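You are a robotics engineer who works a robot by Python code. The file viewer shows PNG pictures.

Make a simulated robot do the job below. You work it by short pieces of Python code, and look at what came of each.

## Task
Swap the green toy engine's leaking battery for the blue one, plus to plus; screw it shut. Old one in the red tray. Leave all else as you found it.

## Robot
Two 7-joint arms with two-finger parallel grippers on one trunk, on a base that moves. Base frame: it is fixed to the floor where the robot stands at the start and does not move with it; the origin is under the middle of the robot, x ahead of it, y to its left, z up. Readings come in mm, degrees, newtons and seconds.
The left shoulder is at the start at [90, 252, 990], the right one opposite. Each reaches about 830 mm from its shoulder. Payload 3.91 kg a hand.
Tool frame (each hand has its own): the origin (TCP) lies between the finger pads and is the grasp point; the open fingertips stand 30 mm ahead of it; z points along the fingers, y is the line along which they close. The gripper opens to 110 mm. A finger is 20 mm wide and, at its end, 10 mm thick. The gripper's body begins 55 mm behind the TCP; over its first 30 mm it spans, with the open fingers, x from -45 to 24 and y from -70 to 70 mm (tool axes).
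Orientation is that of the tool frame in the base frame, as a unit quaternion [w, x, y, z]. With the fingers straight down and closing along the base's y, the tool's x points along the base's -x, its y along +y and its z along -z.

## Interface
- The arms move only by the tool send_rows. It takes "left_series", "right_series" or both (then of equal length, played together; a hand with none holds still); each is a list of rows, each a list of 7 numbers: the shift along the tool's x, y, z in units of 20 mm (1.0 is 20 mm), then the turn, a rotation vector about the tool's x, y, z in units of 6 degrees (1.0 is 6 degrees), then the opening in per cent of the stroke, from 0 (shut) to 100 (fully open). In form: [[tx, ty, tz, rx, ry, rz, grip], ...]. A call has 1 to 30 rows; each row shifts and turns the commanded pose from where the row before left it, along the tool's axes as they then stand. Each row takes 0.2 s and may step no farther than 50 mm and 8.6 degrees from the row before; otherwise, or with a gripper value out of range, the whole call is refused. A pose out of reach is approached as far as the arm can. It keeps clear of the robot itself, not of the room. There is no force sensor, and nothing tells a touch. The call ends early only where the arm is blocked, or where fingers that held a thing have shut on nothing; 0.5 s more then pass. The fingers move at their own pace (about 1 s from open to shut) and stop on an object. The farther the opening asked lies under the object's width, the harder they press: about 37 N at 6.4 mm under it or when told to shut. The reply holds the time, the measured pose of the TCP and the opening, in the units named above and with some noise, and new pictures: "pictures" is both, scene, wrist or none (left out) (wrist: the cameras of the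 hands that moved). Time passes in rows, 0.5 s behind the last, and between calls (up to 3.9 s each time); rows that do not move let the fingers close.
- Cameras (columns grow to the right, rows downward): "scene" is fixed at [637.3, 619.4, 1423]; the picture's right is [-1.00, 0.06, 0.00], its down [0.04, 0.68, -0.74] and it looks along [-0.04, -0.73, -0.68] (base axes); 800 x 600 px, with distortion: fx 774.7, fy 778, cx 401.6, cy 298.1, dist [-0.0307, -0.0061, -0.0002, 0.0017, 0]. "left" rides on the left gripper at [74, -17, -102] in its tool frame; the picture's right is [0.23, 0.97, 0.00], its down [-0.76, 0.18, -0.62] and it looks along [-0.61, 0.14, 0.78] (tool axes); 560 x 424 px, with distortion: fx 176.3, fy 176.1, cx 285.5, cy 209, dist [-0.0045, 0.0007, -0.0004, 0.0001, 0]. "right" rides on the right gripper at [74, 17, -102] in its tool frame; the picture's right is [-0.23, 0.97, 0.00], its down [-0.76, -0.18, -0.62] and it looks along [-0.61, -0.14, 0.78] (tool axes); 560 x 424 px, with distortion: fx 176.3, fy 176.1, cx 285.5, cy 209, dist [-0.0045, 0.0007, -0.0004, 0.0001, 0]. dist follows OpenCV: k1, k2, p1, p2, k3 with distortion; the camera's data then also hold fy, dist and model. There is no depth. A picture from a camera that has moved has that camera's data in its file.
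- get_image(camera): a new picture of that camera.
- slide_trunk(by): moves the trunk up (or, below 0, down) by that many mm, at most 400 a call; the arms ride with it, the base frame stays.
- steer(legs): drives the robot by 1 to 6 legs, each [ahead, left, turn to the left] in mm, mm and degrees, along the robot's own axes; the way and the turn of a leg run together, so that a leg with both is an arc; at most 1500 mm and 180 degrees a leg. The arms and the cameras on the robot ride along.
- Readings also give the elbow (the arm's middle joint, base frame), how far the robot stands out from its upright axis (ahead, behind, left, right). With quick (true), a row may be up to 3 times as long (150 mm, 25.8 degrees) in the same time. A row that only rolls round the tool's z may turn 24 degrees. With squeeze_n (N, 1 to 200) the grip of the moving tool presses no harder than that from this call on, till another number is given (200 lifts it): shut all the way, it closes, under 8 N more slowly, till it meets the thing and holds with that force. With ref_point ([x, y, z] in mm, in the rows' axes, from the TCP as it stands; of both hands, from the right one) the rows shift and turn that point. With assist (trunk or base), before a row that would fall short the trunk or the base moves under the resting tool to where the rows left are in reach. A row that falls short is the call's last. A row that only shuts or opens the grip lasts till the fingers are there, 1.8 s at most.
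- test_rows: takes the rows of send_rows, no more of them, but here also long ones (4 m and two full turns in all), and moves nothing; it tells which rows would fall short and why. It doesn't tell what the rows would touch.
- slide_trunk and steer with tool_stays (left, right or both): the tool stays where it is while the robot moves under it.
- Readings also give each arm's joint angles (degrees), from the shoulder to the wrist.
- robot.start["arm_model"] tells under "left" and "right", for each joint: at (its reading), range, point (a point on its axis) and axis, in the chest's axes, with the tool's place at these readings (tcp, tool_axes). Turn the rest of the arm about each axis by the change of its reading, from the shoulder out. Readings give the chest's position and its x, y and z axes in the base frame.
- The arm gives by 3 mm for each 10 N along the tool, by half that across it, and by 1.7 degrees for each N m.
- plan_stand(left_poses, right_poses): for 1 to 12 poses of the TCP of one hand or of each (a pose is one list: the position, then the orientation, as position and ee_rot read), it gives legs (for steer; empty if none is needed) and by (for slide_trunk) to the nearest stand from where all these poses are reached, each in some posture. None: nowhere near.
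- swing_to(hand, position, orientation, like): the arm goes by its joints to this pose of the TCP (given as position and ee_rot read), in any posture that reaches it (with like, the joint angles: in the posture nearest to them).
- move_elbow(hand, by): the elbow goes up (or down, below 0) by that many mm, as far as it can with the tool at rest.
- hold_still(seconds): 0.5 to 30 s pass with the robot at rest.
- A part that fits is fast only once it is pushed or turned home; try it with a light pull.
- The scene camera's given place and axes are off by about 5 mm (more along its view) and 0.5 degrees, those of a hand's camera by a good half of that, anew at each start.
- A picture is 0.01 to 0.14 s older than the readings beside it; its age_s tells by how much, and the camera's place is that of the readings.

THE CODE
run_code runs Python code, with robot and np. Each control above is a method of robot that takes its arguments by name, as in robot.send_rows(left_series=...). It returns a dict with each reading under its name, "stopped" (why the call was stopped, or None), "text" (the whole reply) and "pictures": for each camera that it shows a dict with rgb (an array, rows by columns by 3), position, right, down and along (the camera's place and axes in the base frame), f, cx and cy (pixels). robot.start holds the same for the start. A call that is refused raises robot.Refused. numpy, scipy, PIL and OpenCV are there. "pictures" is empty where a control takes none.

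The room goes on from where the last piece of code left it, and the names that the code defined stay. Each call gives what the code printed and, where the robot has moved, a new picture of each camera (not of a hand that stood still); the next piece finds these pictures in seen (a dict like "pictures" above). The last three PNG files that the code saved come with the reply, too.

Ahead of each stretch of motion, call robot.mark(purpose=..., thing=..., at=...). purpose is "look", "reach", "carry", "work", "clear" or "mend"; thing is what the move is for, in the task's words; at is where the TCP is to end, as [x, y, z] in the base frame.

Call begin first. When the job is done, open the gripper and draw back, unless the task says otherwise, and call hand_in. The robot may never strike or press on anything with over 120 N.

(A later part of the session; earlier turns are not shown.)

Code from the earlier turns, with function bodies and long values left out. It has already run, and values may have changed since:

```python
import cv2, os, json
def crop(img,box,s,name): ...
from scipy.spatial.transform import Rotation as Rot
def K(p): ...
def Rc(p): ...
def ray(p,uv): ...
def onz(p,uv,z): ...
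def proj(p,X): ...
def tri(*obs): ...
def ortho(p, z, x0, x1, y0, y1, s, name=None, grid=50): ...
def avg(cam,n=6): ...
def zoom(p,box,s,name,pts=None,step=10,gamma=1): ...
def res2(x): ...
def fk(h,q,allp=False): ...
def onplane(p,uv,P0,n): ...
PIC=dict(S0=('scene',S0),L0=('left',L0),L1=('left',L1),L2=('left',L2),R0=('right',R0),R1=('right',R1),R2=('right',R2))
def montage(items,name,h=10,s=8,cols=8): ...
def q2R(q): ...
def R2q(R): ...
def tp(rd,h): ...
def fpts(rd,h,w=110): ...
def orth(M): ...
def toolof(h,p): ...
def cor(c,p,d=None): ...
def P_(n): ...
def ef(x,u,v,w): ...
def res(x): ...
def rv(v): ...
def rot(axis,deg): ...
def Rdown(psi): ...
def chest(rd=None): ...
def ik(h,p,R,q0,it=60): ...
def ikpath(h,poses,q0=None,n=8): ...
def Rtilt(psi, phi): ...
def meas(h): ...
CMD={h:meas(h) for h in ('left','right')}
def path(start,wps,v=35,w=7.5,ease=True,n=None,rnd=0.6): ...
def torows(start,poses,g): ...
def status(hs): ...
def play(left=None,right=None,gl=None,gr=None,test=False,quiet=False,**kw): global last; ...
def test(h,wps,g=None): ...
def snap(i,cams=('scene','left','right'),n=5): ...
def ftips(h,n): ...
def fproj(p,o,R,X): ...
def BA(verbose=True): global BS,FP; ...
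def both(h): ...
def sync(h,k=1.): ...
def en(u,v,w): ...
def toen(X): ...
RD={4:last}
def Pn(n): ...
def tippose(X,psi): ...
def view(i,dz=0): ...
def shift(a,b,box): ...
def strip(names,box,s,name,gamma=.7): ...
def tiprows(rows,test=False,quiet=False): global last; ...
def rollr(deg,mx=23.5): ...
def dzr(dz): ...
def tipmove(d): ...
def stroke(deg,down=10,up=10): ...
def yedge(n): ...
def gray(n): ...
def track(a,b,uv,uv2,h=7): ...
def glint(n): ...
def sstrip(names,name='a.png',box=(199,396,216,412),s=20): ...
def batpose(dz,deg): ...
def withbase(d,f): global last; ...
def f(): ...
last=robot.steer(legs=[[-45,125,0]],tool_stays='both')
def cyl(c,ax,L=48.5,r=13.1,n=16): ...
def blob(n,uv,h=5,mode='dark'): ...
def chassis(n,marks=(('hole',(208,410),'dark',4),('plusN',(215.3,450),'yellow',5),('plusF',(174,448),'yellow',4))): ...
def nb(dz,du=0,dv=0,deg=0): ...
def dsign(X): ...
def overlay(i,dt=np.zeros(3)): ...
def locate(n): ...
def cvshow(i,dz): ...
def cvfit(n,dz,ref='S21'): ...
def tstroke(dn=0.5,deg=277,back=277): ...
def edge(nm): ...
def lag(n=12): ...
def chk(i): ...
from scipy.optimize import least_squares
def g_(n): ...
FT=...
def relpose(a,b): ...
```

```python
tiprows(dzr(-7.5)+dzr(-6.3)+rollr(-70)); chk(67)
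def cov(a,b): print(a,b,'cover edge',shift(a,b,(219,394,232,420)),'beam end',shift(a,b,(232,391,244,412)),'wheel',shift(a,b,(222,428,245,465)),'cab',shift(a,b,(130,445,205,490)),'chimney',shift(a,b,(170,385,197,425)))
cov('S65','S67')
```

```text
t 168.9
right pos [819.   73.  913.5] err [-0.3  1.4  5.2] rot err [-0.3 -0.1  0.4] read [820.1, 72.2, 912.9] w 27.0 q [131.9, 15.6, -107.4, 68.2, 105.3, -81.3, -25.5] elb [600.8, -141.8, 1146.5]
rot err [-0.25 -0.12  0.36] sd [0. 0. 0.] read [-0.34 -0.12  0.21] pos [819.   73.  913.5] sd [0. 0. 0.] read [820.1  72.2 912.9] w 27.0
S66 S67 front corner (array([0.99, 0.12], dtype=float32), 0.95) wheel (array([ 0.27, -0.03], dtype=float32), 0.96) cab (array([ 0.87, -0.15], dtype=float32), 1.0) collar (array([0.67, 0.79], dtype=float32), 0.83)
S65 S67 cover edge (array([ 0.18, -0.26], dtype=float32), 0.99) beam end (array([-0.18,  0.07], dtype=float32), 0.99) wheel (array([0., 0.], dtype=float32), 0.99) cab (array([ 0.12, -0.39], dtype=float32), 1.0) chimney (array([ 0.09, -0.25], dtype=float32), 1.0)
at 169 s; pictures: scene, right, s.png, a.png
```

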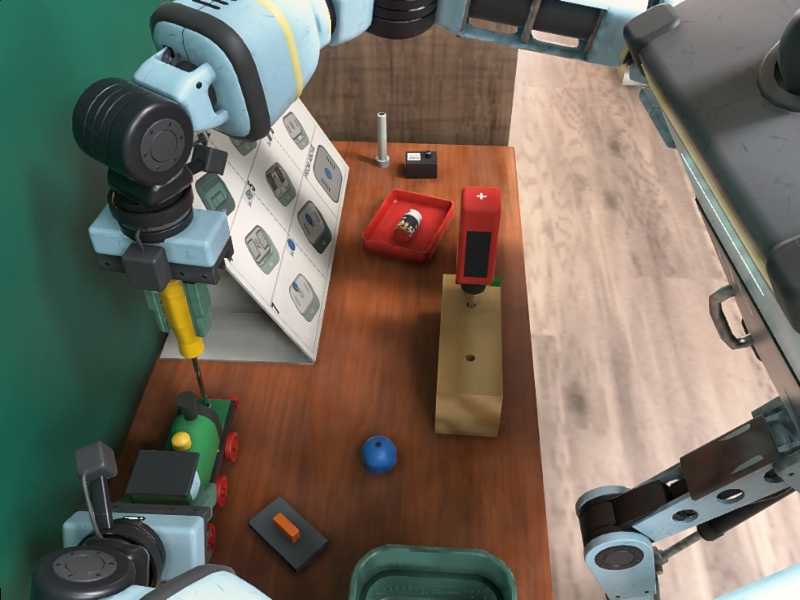

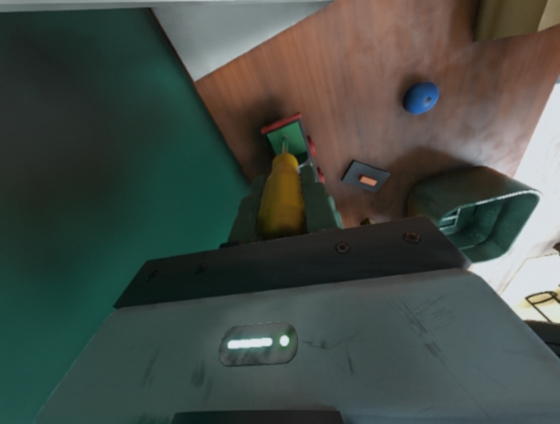

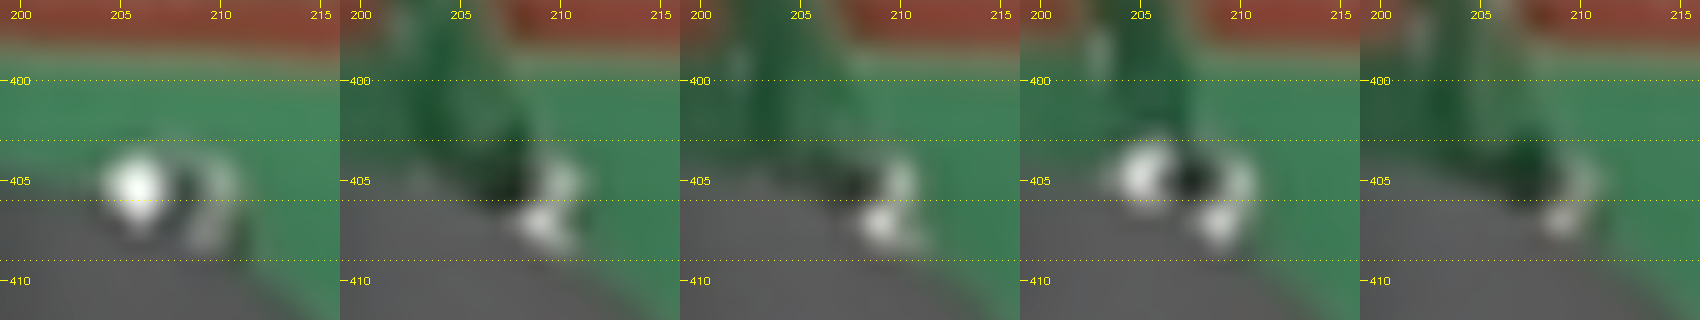

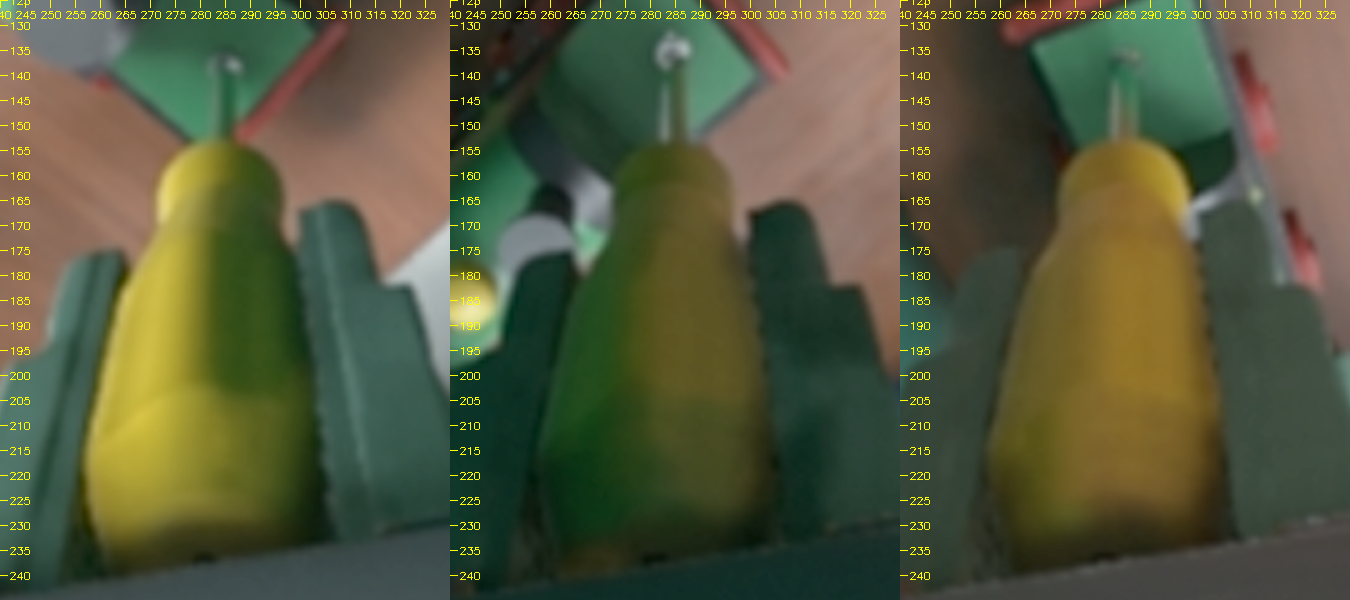

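```python
i=68
for d in (-45,-70):
    tiprows(rollr(d),quiet=True); chk(i); l=lag(1); cov('S65','S%d'%i)
    z=(meas('right')[0][2]+last['right_position'][2])/2
    i+=1
    if l>0.5 or z>914.6 or abs(last['right_gripper_width']-27)>0.15: print('stop',l,z); break
print(i)
```

```text
rot err [-0.42 -0.21  0.13] sd [0. 0. 0.] read [-0.41 -0.23  0.13] pos [818.5  71.8 914. ] sd [0. 0. 0.] read [818.2  71.5 912.6] w 27.0
S67 S68 front corner (array([ 0.01, -0.1 ], dtype=float32), 0.99) wheel (array([0.02, 0.02], dtype=float32), 0.99) cab (array([0.05, 0.04], dtype=float32), 1.0) collar (array([0.71, 0.29], dtype=float32), 0.99)
rot err [-0.42 -0.21  0.13] sd [0. 0. 0.] read [-0.41 -0.23  0.13] pos [818.5  71.8 914. ] sd [0. 0. 0.] read [818.2  71.5 912.6] w 27.0
S65 S68 cover edge (array([ 0.19, -0.42], dtype=float32), 0.99) beam end (array([-0.01,  0.01], dtype=float32), 1.0) wheel (array([0.  , 0.01], dtype=float32), 1.0) cab (array([ 0.13, -0.37], dtype=float32), 1.0) chimney (array([ 0.12, -0.26], dtype=float32), 1.0)
rot err [-0.34 -0.17  0.12] sd [0. 0. 0.] read [-0.29 -0.14  0.12] pos [818.2  74.  914.5] sd [0. 0. 0.] read [817.6  74.1 914.2] w 27.0
S68 S69 front corner (array([-0.04,  0.07], dtype=float32), 1.0) wheel (array([-0.  ,  0.02], dtype=float32), 1.0) cab (array([-0.05, -0.1 ], dtype=float32), 1.0) collar (array([-0.25,  0.33], dtype=float32), 0.98)
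rot err [-0.34 -0.17  0.12] sd [0. 0. 0.] read [-0.29 -0.14  0.12] pos [818.2  74.  914.5] sd [0. 0. 0.] read [817.6  74.1 914.2] w 27.0
S65 S69 cover edge (array([ 0.17, -0.32], dtype=float32), 0.99) beam end (array([-0.04,  0.04], dtype=float32), 1.0) wheel (array([0.02, 0.05], dtype=float32), 0.99) cab (array([ 0.1 , -0.44], dtype=float32), 1.0) chimney (array([ 0.05, -0.29], dtype=float32), 1.0)
70
at 171 s; pictures: scene, right, s.png, a.png
```

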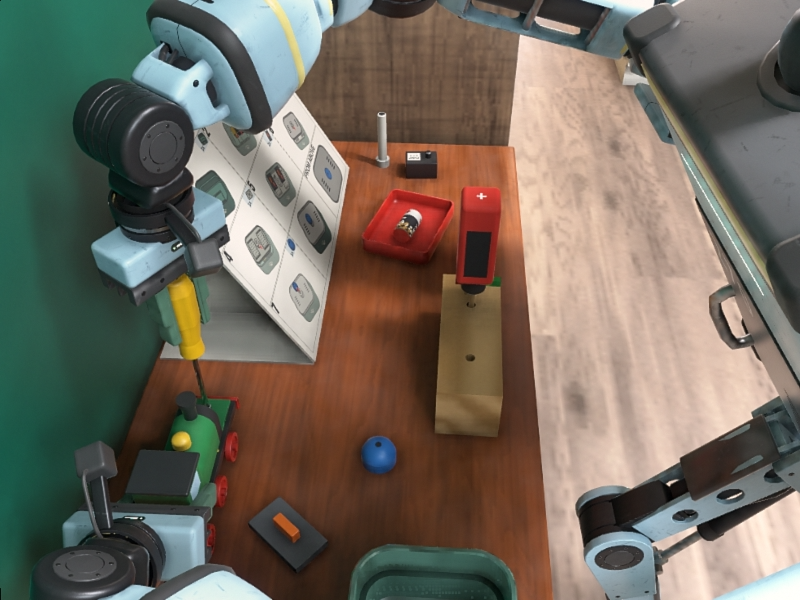

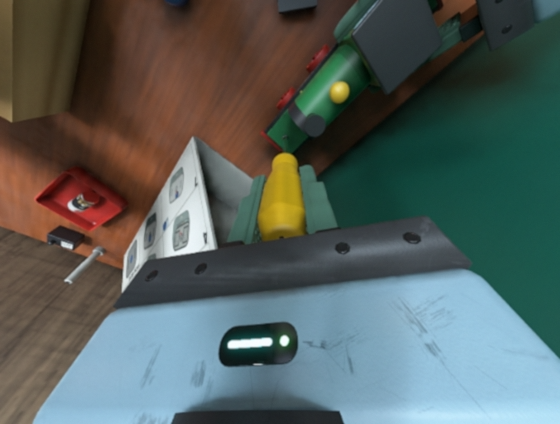

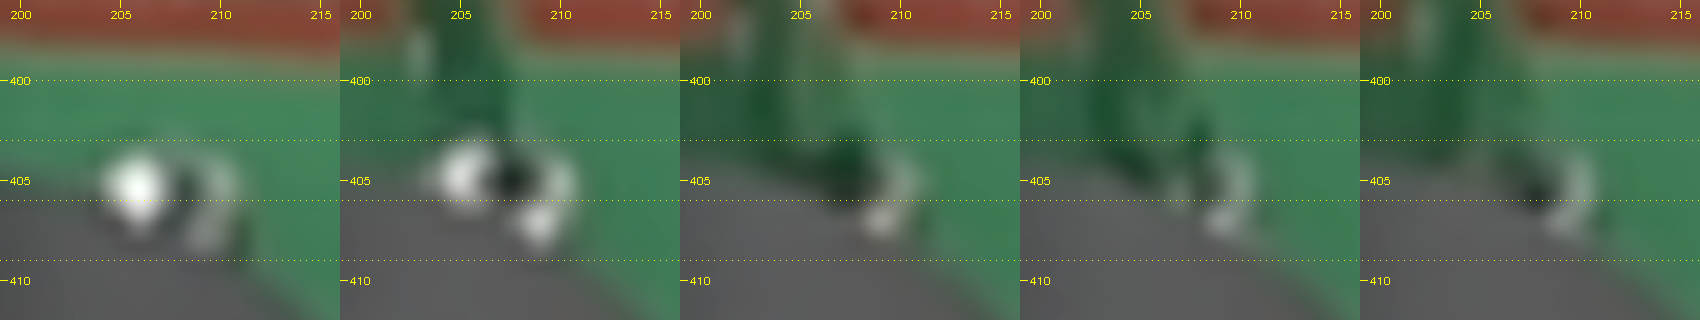

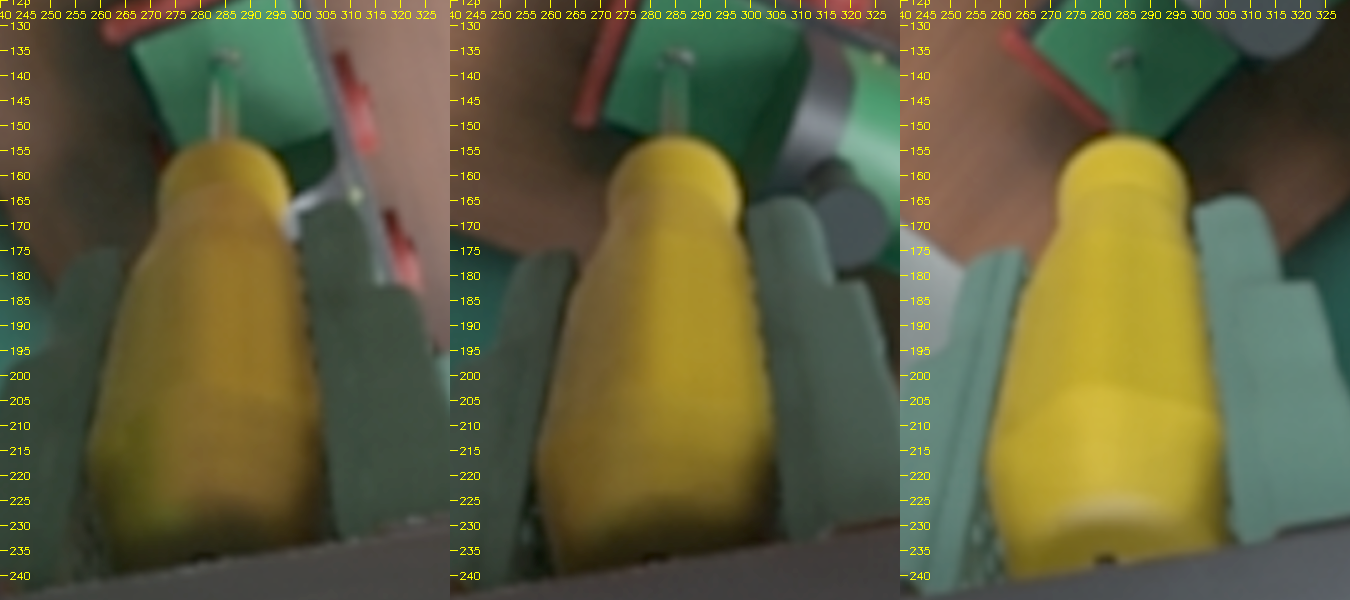

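```python
def relpose2(a,b,F,show=False):
    pa=P_(a); X=[];UV=[]
    for (u,v),z,r in F:
        X3=onz(pa,(u,v),z)
        try: s,c=shift(a,b,(u-r,v-r,u+r,v+r))
        except Exception as e: continue
        if c>0.95: X.append(X3); UV.append(proj(pa,X3)[0]+s)
    X=np.array(X);UV=np.array(UV); T0=np.array([819,72,762.])
    def f(x):
        R=Rot.from_rotvec(x[3:]/100).as_matrix()
        return (proj(pa,(X-T0-x[:3])@R+T0)-UV).ravel()
    s=least_squares(f,np.zeros(6),loss='soft_l1',f_scale=.05); rms=np.sqrt(np.mean(f(s.x)**2))
    s2=least_squares(f,s.x); sd=np.sqrt(np.diag(np.linalg.inv(s2.jac.T@s2.jac)))*rms
    if show: print(f(s.x).reshape(-1,2).round(2).tolist())
    return s.x[:3].round(2),np.degrees(s.x[3:]/100).round(2),len(X),rms.round(3),sd[:3].round(2)
F210=[((341,172),815,10),((404,96),740,16),((430,66),728,9),((374,121),728,9),((464,138),735,18),((279,112),760,8),((270,148),760,8),((131,96),800,12),((186,31),760,10),((32,213),880,16),((75,35),800,18),((36,105),850,14),((379,219),830,9),((213,155),723,10),((468,176),860,10)]
F140=[((339,92),815,14),((313,124),830,13),((386,92),830,10),((355,38),830,10),((265,134),760,8),((195,140),723,10),((78,203),745,14),((40,198),740,10),((64,238),735,14),((178,183),760,16),((182,232),800,16),((16,117),790,12),((322,50),740,10),((285,98),740,10),((440,40),830,10),((70,278),790,9),((510,25),860,12)]
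for a,b,F in [('R62','R68',F210),('R63','R69',F140)]:
    print(a,b,relpose2(a,b,F),'collar in hand',shift(a,b,(268,158,300,176)),'shoulder',shift(a,b,(264,195,300,215)))
print(shift('S62','S68',(172,346,208,366)),shift('S63','S69',(172,346,208,366)))
strip(['S62','S68','S63','S69'],(150,275,230,415),6,'b.png')
```

```text
R62 R68 (array([-0.17,  0.16, -1.12]), array([-0.13, -0.09, -0.16]), 15, np.float64(0.261), array([0.07, 0.12, 0.11])) collar in hand (array([-0.02,  0.06], dtype=float32), 1.0) shoulder (array([ 0.3 , -0.43], dtype=float32), 1.0)
R63 R69 (array([ 0.02,  0.21, -0.35]), array([-0.33, -0.07, -0.13]), 15, np.float64(0.097), array([0.04, 0.03, 0.06])) collar in hand (array([0.03, 0.08], dtype=float32), 1.0) shoulder (array([ 0.04, -0.15], dtype=float32), 1.0)
(array([0.36, 0.25], dtype=float32), 0.99) (array([-0.26,  0.19], dtype=float32), 0.99)
at 171 s; pictures: b.png
```

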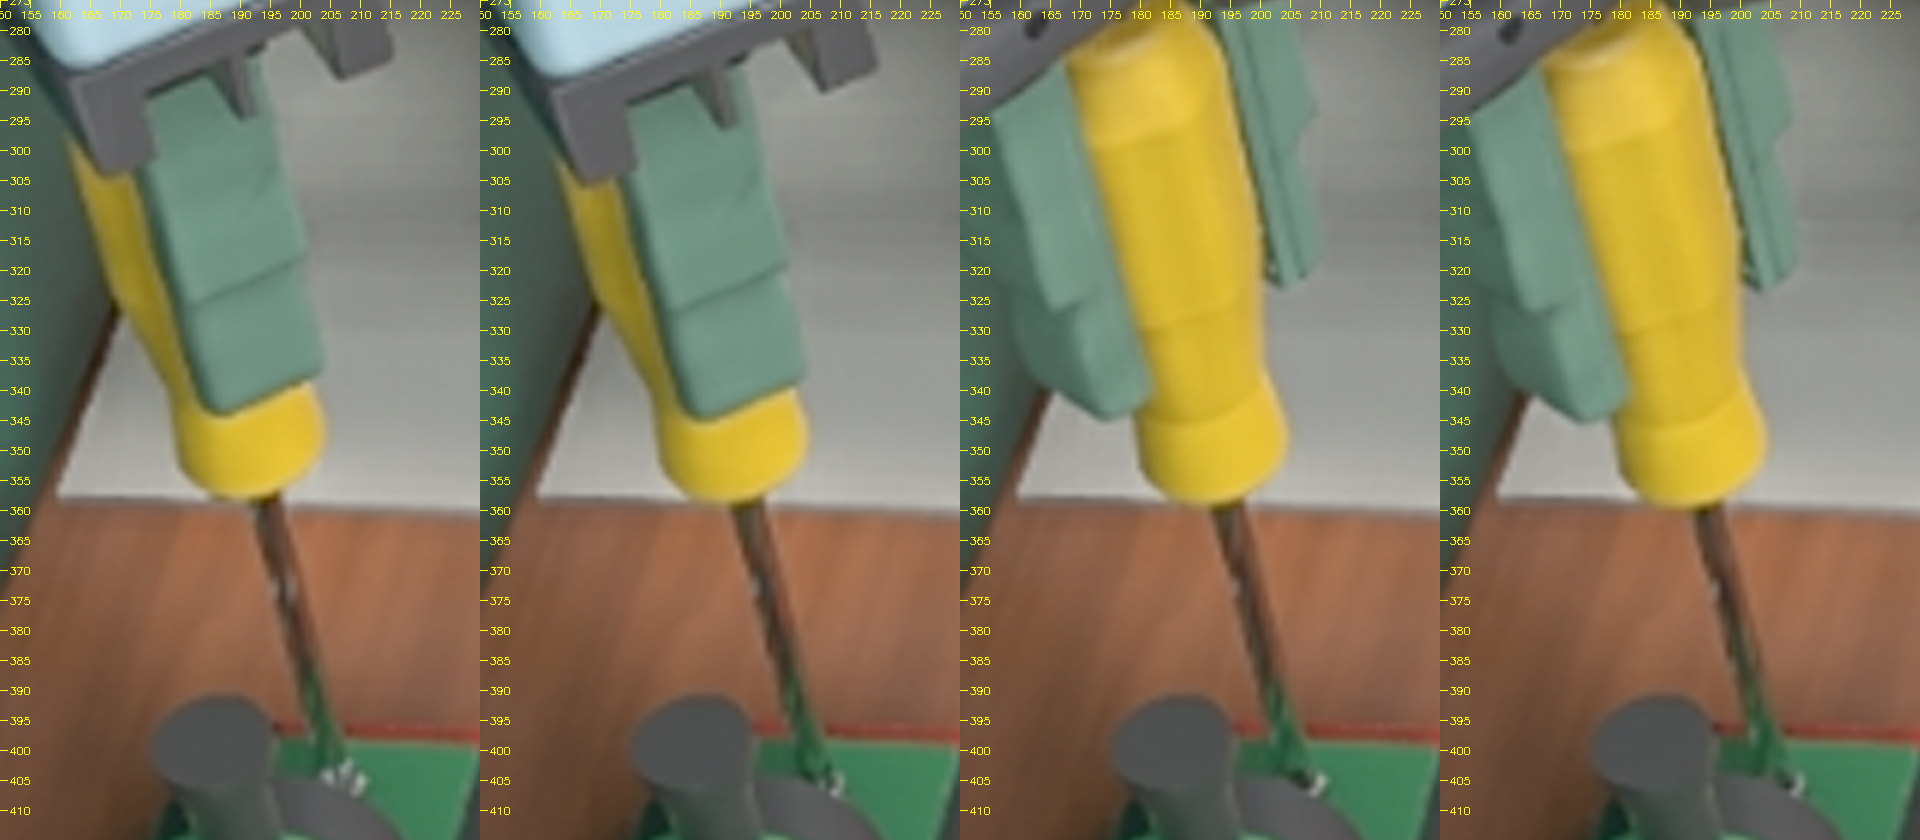

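```python
tiprows(rollr(-46),quiet=True); chk(70); l=lag(1); cov('S65','S70')
z=(meas('right')[0][2]+last['right_position'][2])/2
zoom(P_('R70'),(0,0,560,300),3,'b.png',gamma=.8)
```

```text
rot err [-0.09 -0.24  0.28] sd [0. 0. 0.] read [ 0.09 -0.24  0.21] pos [819.6  73.1 914.4] sd [0. 0. 0.] read [818.8  73.4 912.6] w 27.0
S69 S70 front corner (array([-0.  , -0.06], dtype=float32), 1.0) wheel (array([-0.02,  0.01], dtype=float32), 1.0) cab (array([0.01, 0.04], dtype=float32), 1.0) collar (array([-0.6 ,  0.06], dtype=float32), 0.99)
rot err [-0.09 -0.24  0.28] sd [0. 0. 0.] read [ 0.09 -0.24  0.21] pos [819.6  73.1 914.4] sd [0. 0. 0.] read [818.8  73.4 912.6] w 27.0
S65 S70 cover edge (array([ 0.17, -0.39], dtype=float32), 0.99) beam end (array([0.07, 0.03], dtype=float32), 1.0) wheel (array([-0.03,  0.07], dtype=float32), 0.99) cab (array([ 0.1, -0.4], dtype=float32), 1.0) chimney (array([ 0.09, -0.25], dtype=float32), 1.0)
at 172 s; pictures: scene, right, s.png, a.png, b.png
```

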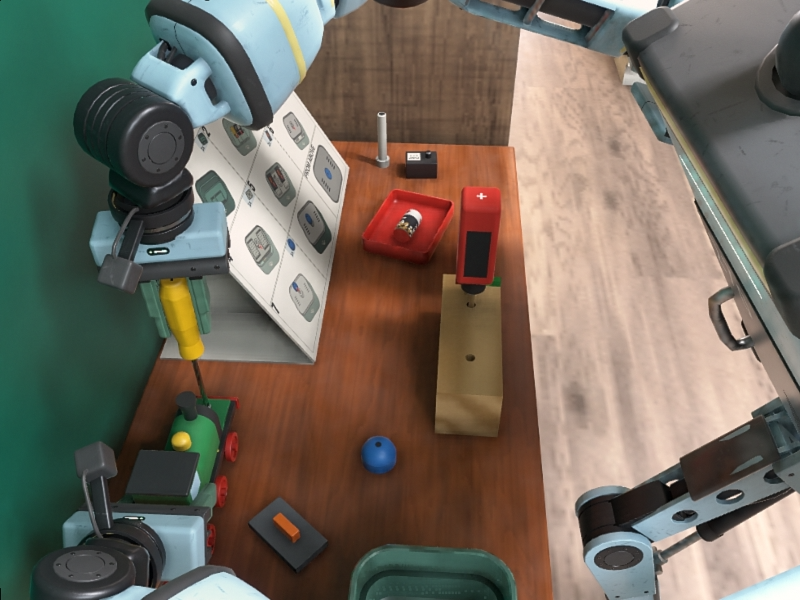

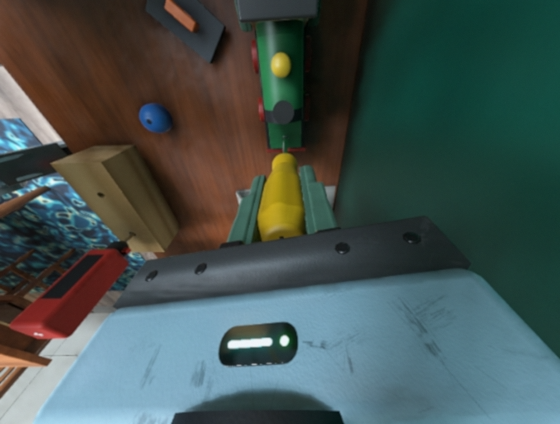

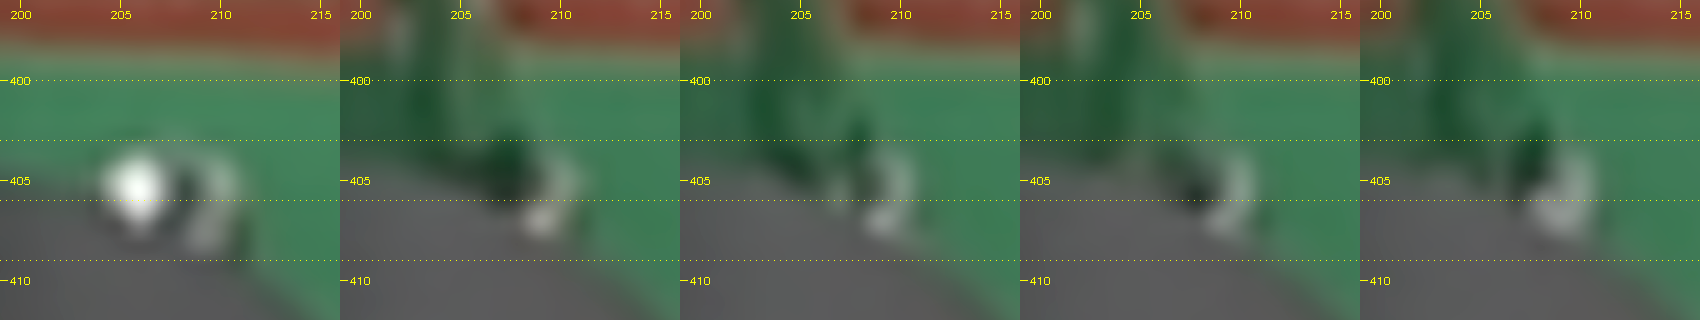

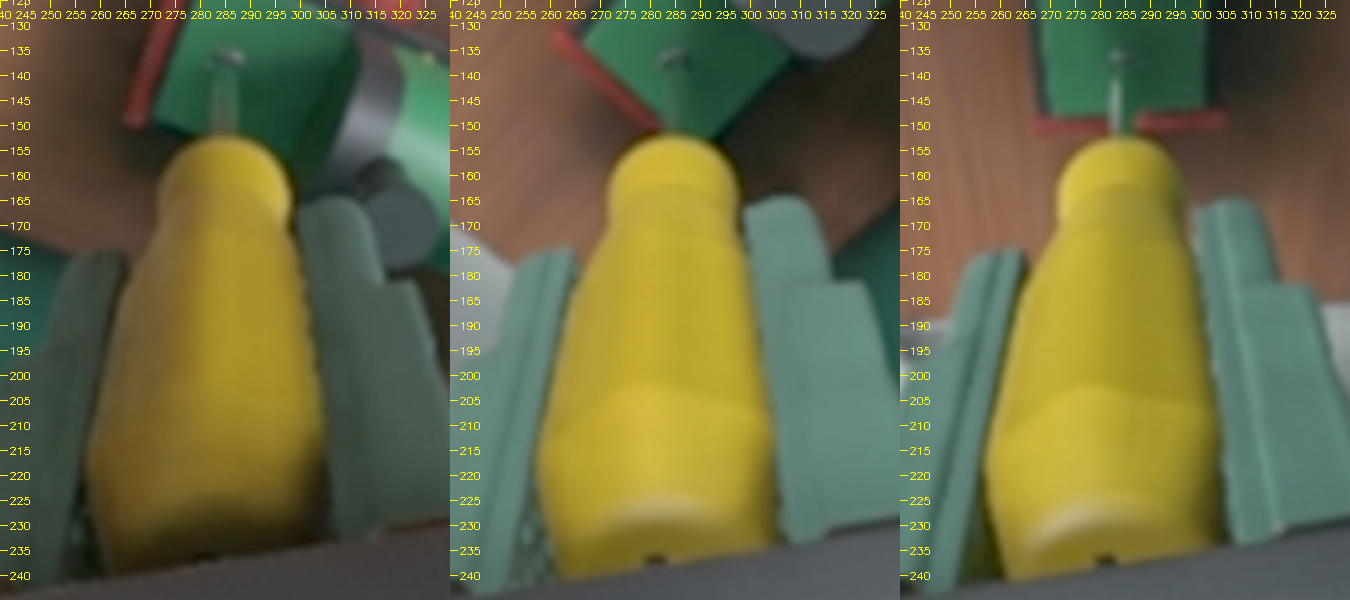

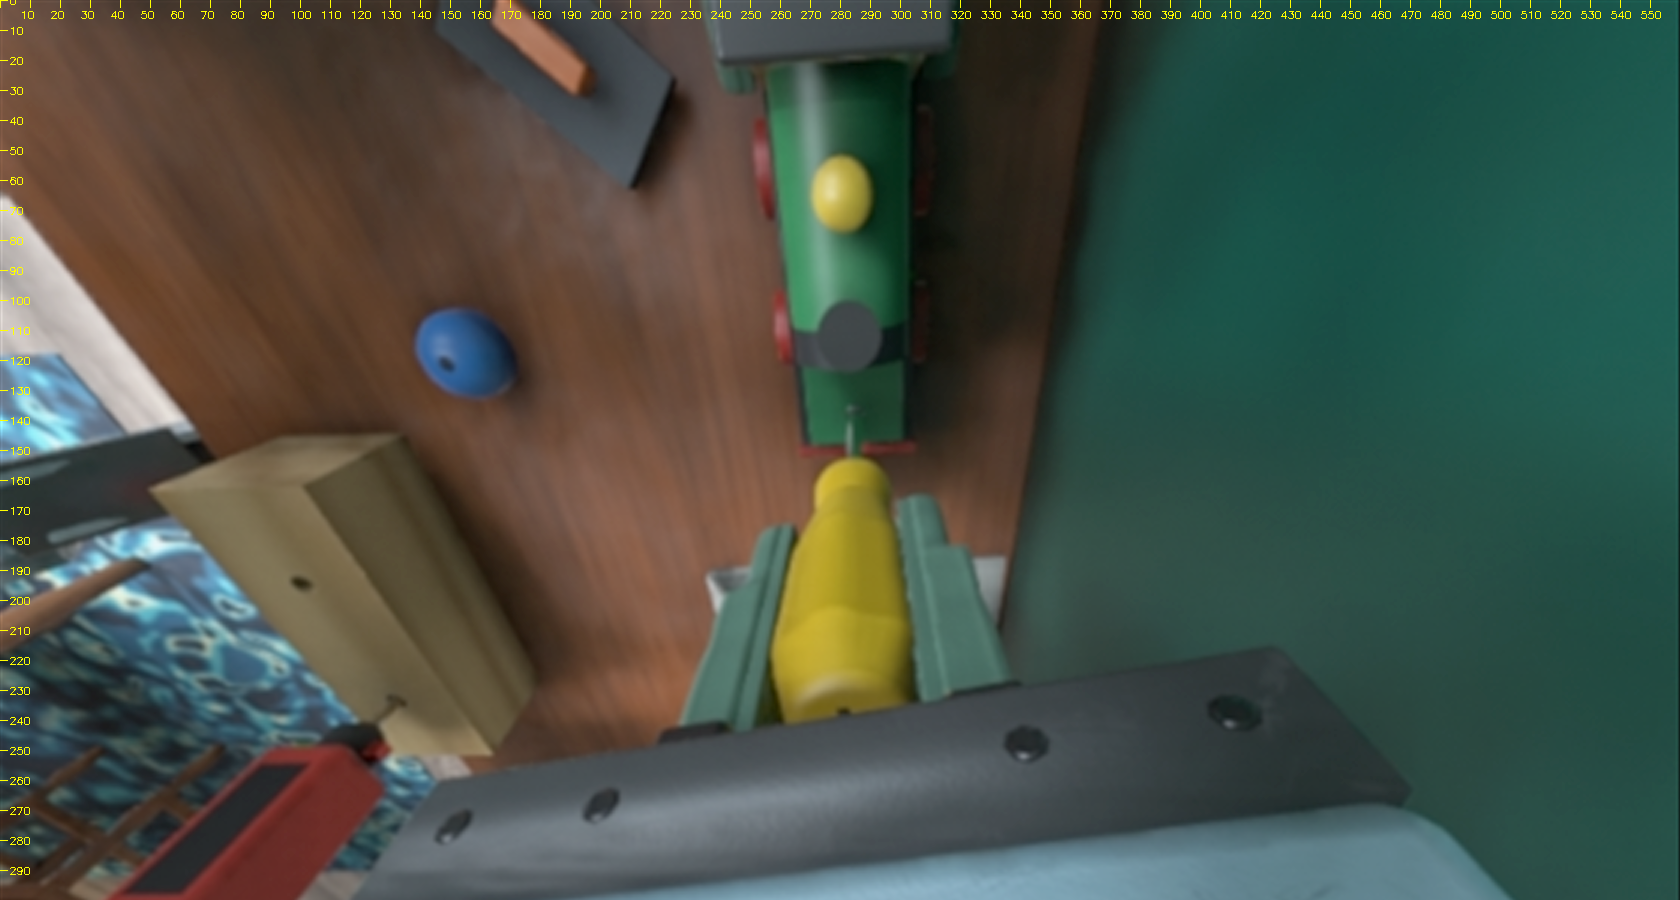

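```python
F94=[((280,64),815,16),((283,112),830,15),((243,22),830,8),((316,20),830,6),((270,148),760,7),((301,147),760,7),((192,26),740,10),((210,58),728,9),((222,28),728,9),((155,118),740,20),((100,194),790,9),((54,163),790,9),((102,162),790,9),((131,147),723,9),((130,236),790,9),((160,248),790,8),((100,257),880,12),((70,212),0,16),((34,330),940,12),((95,228),0,9)]
a,b='R64','R70'
print(a,b,relpose2(a,b,F94,True),'collar in hand',shift(a,b,(268,158,300,176)),'shoulder',shift(a,b,(264,195,300,215)),'end hole',shift(a,b,(275,230,288,238)))
print('static only',relpose2(a,b,F94[4:]))
print('R63-69 static only',relpose2('R63','R69',[f for k,f in enumerate(F140) if k not in (0,1,2,3,14,16)],True))
print('R62-68 static only',relpose2('R62','R68',[f for k,f in enumerate(F210) if k not in (0,12,14)],True))
print(shift('S64','S70',(172,346,208,366)))
strip(['S64','S70'],(150,275,230,415),6,'b.png')
```

```text
[[0.03, -0.28], [-0.07, 0.04], [-0.0, -0.29], [-0.01, -0.15], [0.67, -0.15], [0.08, 0.07], [0.02, 0.01], [-0.07, 0.1], [-0.05, 0.08], [0.25, 0.18], [0.15, -0.1], [-0.0, 0.05], [-0.14, 0.0], [0.05, 0.08], [-0.08, 0.02], [-0.41, 0.78], [-0.06, -0.07], [0.01, -0.26], [-0.03, -0.12]]
R64 R70 (array([ 0.3 ,  0.23, -0.12]), array([-0.33,  0.22,  0.23]), 19, np.float64(0.213), array([0.08, 0.06, 0.17])) collar in hand (array([0.  , 0.02], dtype=float32), 1.0) shoulder (array([0.15, 0.15], dtype=float32), 1.0) end hole (array([-0.03, -0.03], dtype=float32), 1.0)
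static only (array([ 0.29,  0.15, -0.09]), array([-0.32,  0.22,  0.22]), 16, np.float64(0.219), array([0.12, 0.1 , 0.19]))
[[0.03, 0.13], [0.02, 0.15], [-0.01, 0.02], [0.04, 0.1], [-0.02, -0.01], [-0.02, -0.02], [0.01, -0.28], [0.02, -0.01], [-0.08, -0.06], [-0.05, -0.05]]
R63-69 static only (array([ 0.11,  0.3 , -0.17]), array([-0.31, -0.05, -0.14]), 10, np.float64(0.086), array([0.05, 0.06, 0.16]))
[[-0.02, 0.06], [-0.14, -0.12], [0.01, 0.29], [0.07, -0.03], [0.11, 0.02], [-0.08, 0.31], [0.41, -0.05], [-0.01, 0.02], [0.95, 0.01], [-0.16, -0.08], [0.0, -0.03], [-0.21, 0.4]]
R62-68 static only (array([-0.17,  0.06, -1.25]), array([-0.14, -0.07, -0.16]), 12, np.float64(0.254), array([0.09, 0.14, 0.13]))
(array([-0.29,  0.2 ], dtype=float32), 0.99)
at 172 s; pictures: b.png
```

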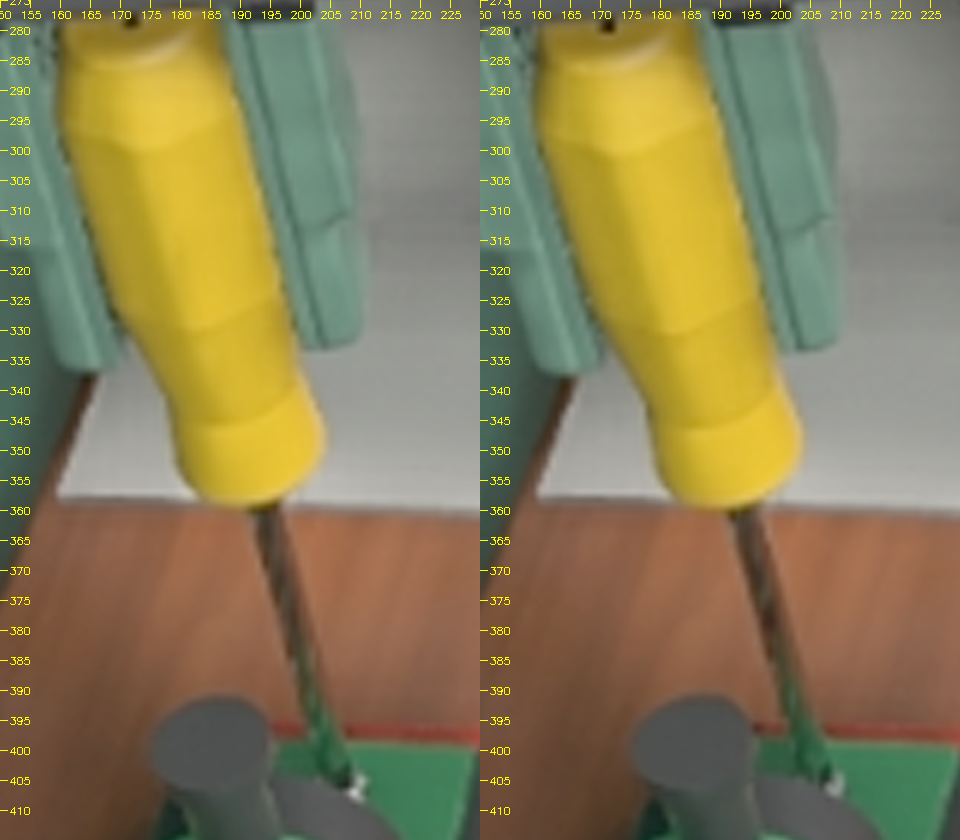

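```python
def collar(n):
    im=PIC[n][1]['rgb'].astype(float); lin=(im/255)**2.2
    # yellow share: G-B is high for the yellow, near nil for the grey sign and low for the wood
    y=lin[...,1]-lin[...,2]
    sub=y[340:368,172:210]
    m=sub>0.45*np.percentile(sub,90)
    cols=np.where(m[8])[0]; uc=172+cols.mean()
    out=[]
    for u in range(int(uc)-7,int(uc)+8):
        col=y[349:366,u]; hi=col[1:4].mean(); lo=np.median(y[363:366,u])
        out.append((u,349-.5+np.clip((col-lo)/(hi-lo),0,1).sum()))
    out=np.array(out); c=np.polyfit(out[:,0]-uc,out[:,1],2); u0=-c[1]/2/c[0]
    return round(uc+u0,2),round(np.polyval(c,u0),2)
turn={57:0,58:277,59:554,60:831,61:1108,62:1223,63:1293,64:1339,65:1385,67:1455,68:1500,69:1570,70:1616}
ps=P_('S70'); C0=np.array([819,72,845.]); J=np.array([(proj(ps,C0+e)[0]-proj(ps,C0)[0]) for e in np.eye(3)]); print(J.round(3))
for k,tn in turn.items():
    t,R=toolof('right',PIC['R%d'%k][1]); up=-R[:,2]*83
    u,v=collar('S%d'%k); vv=v-up[0]*J[0,1]-up[1]*J[1,1]
    print(k,round(tn/360,2),(u,v),'lean',up[:2].round(2),'v0',round(vv,2),'dz',round((vv-356)/J[2,1],2),'expected',round(-tn/360*.7,2))
```

```text
[[-0.987  0.039]
 [-0.138  0.725]
 [-0.183 -0.675]]
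57 0.0 (np.float64(188.25), np.float64(355.99)) lean [-0.25  0.1 ] v0 355.93 dz 0.11 expected 0.0
58 0.77 (np.float64(189.02), np.float64(356.84)) lean [0.11 0.14] v0 356.73 dz -1.09 expected -0.54
59 1.54 (np.float64(189.88), np.float64(357.39)) lean [-0.29  0.05] v0 357.37 dz -2.02 expected -1.08
60 2.31 (np.float64(189.97), np.float64(357.88)) lean [-0.32 -0.57] v0 358.3 dz -3.41 expected -1.62
61 3.08 (np.float64(191.02), np.float64(357.99)) lean [-0.37 -0.09] v0 358.07 dz -3.07 expected -2.15
62 3.4 (np.float64(191.32), np.float64(357.57)) lean [0.02 0.15] v0 357.46 dz -2.16 expected -2.38
63 3.59 (np.float64(192.23), np.float64(358.38)) lean [ 0.01 -0.12] v0 358.47 dz -3.65 expected -2.51
64 3.72 (np.float64(191.63), np.float64(358.42)) lean [-0.82 -0.27] v0 358.65 dz -3.93 expected -2.6
65 3.85 (np.float64(191.11), np.float64(358.96)) lean [-0.61  0.35] v0 358.73 dz -4.05 expected -2.69
67 4.04 (np.float64(191.05), np.float64(357.48)) lean [-0.18  0.36] v0 357.22 dz -1.81 expected -2.83
68 4.17 (np.float64(191.6), np.float64(357.98)) lean [-0.3  0.6] v0 357.56 dz -2.3 expected -2.92
69 4.36 (np.float64(191.79), np.float64(358.72)) lean [-0.25  0.49] v0 358.38 dz -3.52 expected -3.05
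70 4.49 (np.float64(191.81), np.float64(358.58)) lean [-0.35  0.13] v0 358.5 dz -3.7 expected -3.14
at 172 s; pictures: none, as the robot has not moved
```

```python
for k in sorted(RD,key=lambda x:(str(type(x)),x)):
    r=RD[k]
    try:
        t,R=tp(r,'right'); print(k,r['t'],t,'psi',round(np.degrees(np.arctan2(R[1,0],R[0,0]))%360,1),'w',r['right_gripper_width'],'Lw',r['left_gripper_width'])
    except Exception as e: print(k,e)
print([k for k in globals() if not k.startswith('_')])
```

```text
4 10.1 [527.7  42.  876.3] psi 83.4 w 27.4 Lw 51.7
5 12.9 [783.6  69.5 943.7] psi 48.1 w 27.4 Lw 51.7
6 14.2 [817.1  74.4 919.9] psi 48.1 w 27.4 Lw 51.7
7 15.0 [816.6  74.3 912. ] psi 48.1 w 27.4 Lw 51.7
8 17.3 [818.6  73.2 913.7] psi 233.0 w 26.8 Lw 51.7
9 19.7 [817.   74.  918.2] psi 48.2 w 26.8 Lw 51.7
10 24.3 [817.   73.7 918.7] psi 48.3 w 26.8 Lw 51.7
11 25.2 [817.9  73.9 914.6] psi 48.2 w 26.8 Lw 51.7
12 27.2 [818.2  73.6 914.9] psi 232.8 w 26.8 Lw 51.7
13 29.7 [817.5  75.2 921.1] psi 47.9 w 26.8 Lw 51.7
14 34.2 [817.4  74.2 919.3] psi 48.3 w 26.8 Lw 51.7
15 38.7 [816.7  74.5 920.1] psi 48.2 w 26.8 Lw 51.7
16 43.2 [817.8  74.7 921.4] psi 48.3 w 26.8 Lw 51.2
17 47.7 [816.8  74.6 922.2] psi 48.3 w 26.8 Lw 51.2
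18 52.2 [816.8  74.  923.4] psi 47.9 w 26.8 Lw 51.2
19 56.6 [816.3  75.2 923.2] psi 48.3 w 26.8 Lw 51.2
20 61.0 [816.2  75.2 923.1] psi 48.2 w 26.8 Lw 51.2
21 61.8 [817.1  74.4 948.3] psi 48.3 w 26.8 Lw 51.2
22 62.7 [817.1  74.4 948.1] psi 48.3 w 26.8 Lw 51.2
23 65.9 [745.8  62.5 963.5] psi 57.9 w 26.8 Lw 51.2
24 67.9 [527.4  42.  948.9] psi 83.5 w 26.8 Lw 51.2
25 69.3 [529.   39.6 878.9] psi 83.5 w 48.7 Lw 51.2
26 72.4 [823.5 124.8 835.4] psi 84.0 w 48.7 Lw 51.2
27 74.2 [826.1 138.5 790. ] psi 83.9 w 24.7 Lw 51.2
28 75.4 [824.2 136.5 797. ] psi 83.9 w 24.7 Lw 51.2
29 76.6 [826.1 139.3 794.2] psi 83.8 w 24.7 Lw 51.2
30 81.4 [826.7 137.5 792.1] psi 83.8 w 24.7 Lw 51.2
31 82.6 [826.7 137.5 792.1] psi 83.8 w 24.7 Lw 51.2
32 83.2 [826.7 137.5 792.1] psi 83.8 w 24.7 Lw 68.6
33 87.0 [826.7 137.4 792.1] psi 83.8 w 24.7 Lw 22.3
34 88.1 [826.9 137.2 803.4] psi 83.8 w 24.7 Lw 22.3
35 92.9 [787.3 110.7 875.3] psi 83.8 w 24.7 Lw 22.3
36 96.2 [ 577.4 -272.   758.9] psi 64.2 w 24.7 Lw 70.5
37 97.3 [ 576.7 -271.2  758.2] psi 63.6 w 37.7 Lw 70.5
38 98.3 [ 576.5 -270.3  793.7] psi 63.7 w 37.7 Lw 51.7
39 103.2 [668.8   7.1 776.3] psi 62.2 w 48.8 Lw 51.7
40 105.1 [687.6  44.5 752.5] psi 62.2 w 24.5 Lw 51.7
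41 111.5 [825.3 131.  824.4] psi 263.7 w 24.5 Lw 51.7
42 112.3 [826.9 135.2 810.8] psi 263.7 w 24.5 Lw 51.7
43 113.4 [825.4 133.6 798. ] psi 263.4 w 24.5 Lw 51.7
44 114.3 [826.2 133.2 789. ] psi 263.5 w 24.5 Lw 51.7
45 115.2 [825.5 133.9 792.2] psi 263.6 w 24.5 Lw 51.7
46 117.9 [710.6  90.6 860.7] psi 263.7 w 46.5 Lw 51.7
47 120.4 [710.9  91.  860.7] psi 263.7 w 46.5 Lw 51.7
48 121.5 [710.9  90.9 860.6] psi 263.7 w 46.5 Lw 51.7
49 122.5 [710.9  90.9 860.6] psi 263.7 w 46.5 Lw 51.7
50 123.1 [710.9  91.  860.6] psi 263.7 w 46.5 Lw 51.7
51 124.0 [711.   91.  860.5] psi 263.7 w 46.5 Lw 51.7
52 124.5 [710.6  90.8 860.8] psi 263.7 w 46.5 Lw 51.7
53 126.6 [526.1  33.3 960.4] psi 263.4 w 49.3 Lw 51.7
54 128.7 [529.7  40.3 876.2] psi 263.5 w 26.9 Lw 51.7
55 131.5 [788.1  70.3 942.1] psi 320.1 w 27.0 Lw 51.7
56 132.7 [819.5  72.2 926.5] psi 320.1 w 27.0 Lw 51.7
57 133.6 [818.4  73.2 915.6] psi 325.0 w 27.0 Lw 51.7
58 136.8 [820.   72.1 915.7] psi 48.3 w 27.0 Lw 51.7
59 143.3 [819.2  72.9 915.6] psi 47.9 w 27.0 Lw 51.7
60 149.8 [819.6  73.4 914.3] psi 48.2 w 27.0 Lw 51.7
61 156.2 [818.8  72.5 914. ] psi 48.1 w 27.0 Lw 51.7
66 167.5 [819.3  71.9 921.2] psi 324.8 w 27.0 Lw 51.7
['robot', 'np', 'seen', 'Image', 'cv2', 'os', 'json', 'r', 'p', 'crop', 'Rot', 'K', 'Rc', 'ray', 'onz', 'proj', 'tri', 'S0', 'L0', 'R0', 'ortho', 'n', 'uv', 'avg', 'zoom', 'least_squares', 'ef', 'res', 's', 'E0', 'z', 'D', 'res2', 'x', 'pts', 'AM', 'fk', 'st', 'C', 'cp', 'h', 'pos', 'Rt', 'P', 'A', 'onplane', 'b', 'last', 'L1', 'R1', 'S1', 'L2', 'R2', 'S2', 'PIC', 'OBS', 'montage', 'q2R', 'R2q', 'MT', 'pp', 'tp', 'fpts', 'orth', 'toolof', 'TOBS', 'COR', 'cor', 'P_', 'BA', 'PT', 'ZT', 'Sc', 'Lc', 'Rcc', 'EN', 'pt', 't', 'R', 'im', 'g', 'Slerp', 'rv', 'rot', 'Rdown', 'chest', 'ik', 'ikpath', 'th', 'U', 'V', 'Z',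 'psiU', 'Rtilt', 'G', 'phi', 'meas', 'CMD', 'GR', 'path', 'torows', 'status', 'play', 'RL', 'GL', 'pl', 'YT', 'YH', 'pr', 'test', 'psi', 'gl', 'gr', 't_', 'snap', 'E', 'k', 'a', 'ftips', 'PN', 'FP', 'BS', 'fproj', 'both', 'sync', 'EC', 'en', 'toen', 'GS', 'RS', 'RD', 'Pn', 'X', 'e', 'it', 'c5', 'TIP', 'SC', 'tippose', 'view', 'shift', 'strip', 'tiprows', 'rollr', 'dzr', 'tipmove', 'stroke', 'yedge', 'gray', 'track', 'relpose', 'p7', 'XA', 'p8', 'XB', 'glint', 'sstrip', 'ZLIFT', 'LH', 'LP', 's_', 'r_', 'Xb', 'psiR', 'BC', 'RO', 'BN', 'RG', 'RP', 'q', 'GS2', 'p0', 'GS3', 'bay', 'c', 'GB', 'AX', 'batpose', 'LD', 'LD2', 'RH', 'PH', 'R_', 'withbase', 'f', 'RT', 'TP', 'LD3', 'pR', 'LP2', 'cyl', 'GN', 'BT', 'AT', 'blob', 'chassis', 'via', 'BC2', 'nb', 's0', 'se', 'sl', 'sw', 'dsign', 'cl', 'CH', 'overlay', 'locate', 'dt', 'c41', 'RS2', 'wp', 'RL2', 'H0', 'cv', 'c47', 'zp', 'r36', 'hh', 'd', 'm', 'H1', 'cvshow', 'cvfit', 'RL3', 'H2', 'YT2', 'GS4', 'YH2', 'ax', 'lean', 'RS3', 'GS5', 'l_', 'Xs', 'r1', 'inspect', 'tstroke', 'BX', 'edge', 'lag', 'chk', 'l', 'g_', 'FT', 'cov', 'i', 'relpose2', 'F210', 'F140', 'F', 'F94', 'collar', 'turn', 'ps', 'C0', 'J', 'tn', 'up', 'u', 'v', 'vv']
at 172 s; pictures: none, as the robot has not moved
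```

```python
TIP2=np.array([-0.9,0.3,152.5]); HOLE=np.array([529.6,42.5,790.3])
Rr=Rdown(263.5); HV=HOLE+[0,0,7]-Rr@TIP2
p0=CMD['right'][0]
up=[(p0+[0,0,dz],CMD['right'][1]) for dz in (8,20)]
pr=up+path(up[-1],[(p0+[-8,-2,48],Rdown(104)),(np.array([720,60,972.]),Rdown(165)),(HV+[25,3,20],Rdown(253)),(HV,Rr)],v=30,w=8.2)
n=len(pr); print(n,HV)
l0=CMD['left']; LDOWN=l0
pl=[l0]*(n-3)+[(l0[0]+[0,0,dz],l0[1]) for dz in (1.5,3.5,5)]
print(robot.test_rows(right_series=torows(CMD['right'],pr,0))['text'])
print(np.array([a[0] for a in pr]).round(0).tolist())
```

```text
24 [529.796  41.572 949.8  ]
every row is in reach
[[819.0, 72.0, 916.0], [819.0, 72.0, 928.0], [816.0, 71.0, 940.0], [807.0, 70.0, 955.0], [796.0, 69.0, 959.0], [784.0, 67.0, 961.0], [772.0, 66.0, 963.0], [760.0, 64.0, 965.0], [748.0, 63.0, 967.0], [736.0, 62.0, 969.0], [723.0, 60.0, 971.0], [709.0, 59.0, 972.0], [694.0, 58.0, 972.0], [679.0, 56.0, 971.0], [664.0, 55.0, 971.0], [649.0, 53.0, 971.0], [634.0, 52.0, 971.0], [618.0, 51.0, 971.0], [603.0, 49.0, 970.0], [588.0, 48.0, 970.0], [573.0, 46.0, 970.0], [557.0, 45.0, 968.0], [539.0, 43.0, 957.0], [530.0, 42.0, 950.0]]
at 172 s; pictures: scene
```

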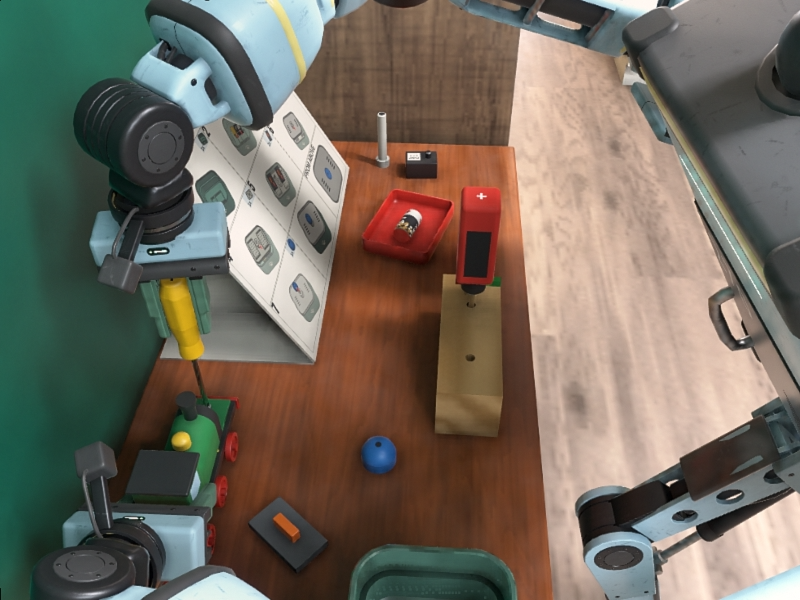

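```python
robot.mark(purpose='work',thing='green toy engine',at=[float(a) for a in l0[0]+[0,0,5]])
up=[(p0+[0,0,dz],CMD['right'][1]) for dz in (8,18,24)]
play([l0,l0]+[(l0[0]+[0,0,dz],l0[1]) for dz in (2,4,5)],up)
snap(71)
cov('S70','S71'); print('rear wheel',shift('S70','S71',(212,474,235,512)))
strip(['S5','S70','S71'],(190,385,250,470),9,'a.png')
sstrip(['S5','S66','S71'],'s.png',box=(195,388,236,416),s=14)
zoom(P_('R71'),(250,90,320,165),10,'b.png',gamma=.7)
```

```text
t 173.2 rows 5 chest [260.6, 173.6, 1094.8]
left pos [833.5 207.4 788.9] err [ 0.3  0.7 -0.7] rot err [0.3 0.5 0. ] read [834.1, 207.0, 789.3] w 51.7 q [94.6, 16.7, -69.7, 50.3, 117.5, -65.6, 99.4] elb [573.8, 495.1, 947.3]
right pos [818.8  71.9 931.5] err [ 0.1 -0.4 -0.8] rot err [ 0.1 -0.1  0. ] read [818.4, 72.2, 929.6] w 27.0 q [142.0, 12.6, -121.9, 69.0, 120.0, -74.0, 132.2] elb [591.0, -124.8, 1191.1]
S70 S71 cover edge (array([-0.45, -0.92], dtype=float32), 0.96) beam end (array([-0.36, -1.23], dtype=float32), 0.95) wheel (array([-0.22, -1.01], dtype=float32), 0.97) cab (array([-0.71, -2.16], dtype=float32), 0.99) chimney (array([-0.58, -1.63], dtype=float32), 0.98)
rear wheel (array([-0.45, -1.64], dtype=float32), 0.96)
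at 173 s; pictures: scene, right, a.png, s.png, b.png
```

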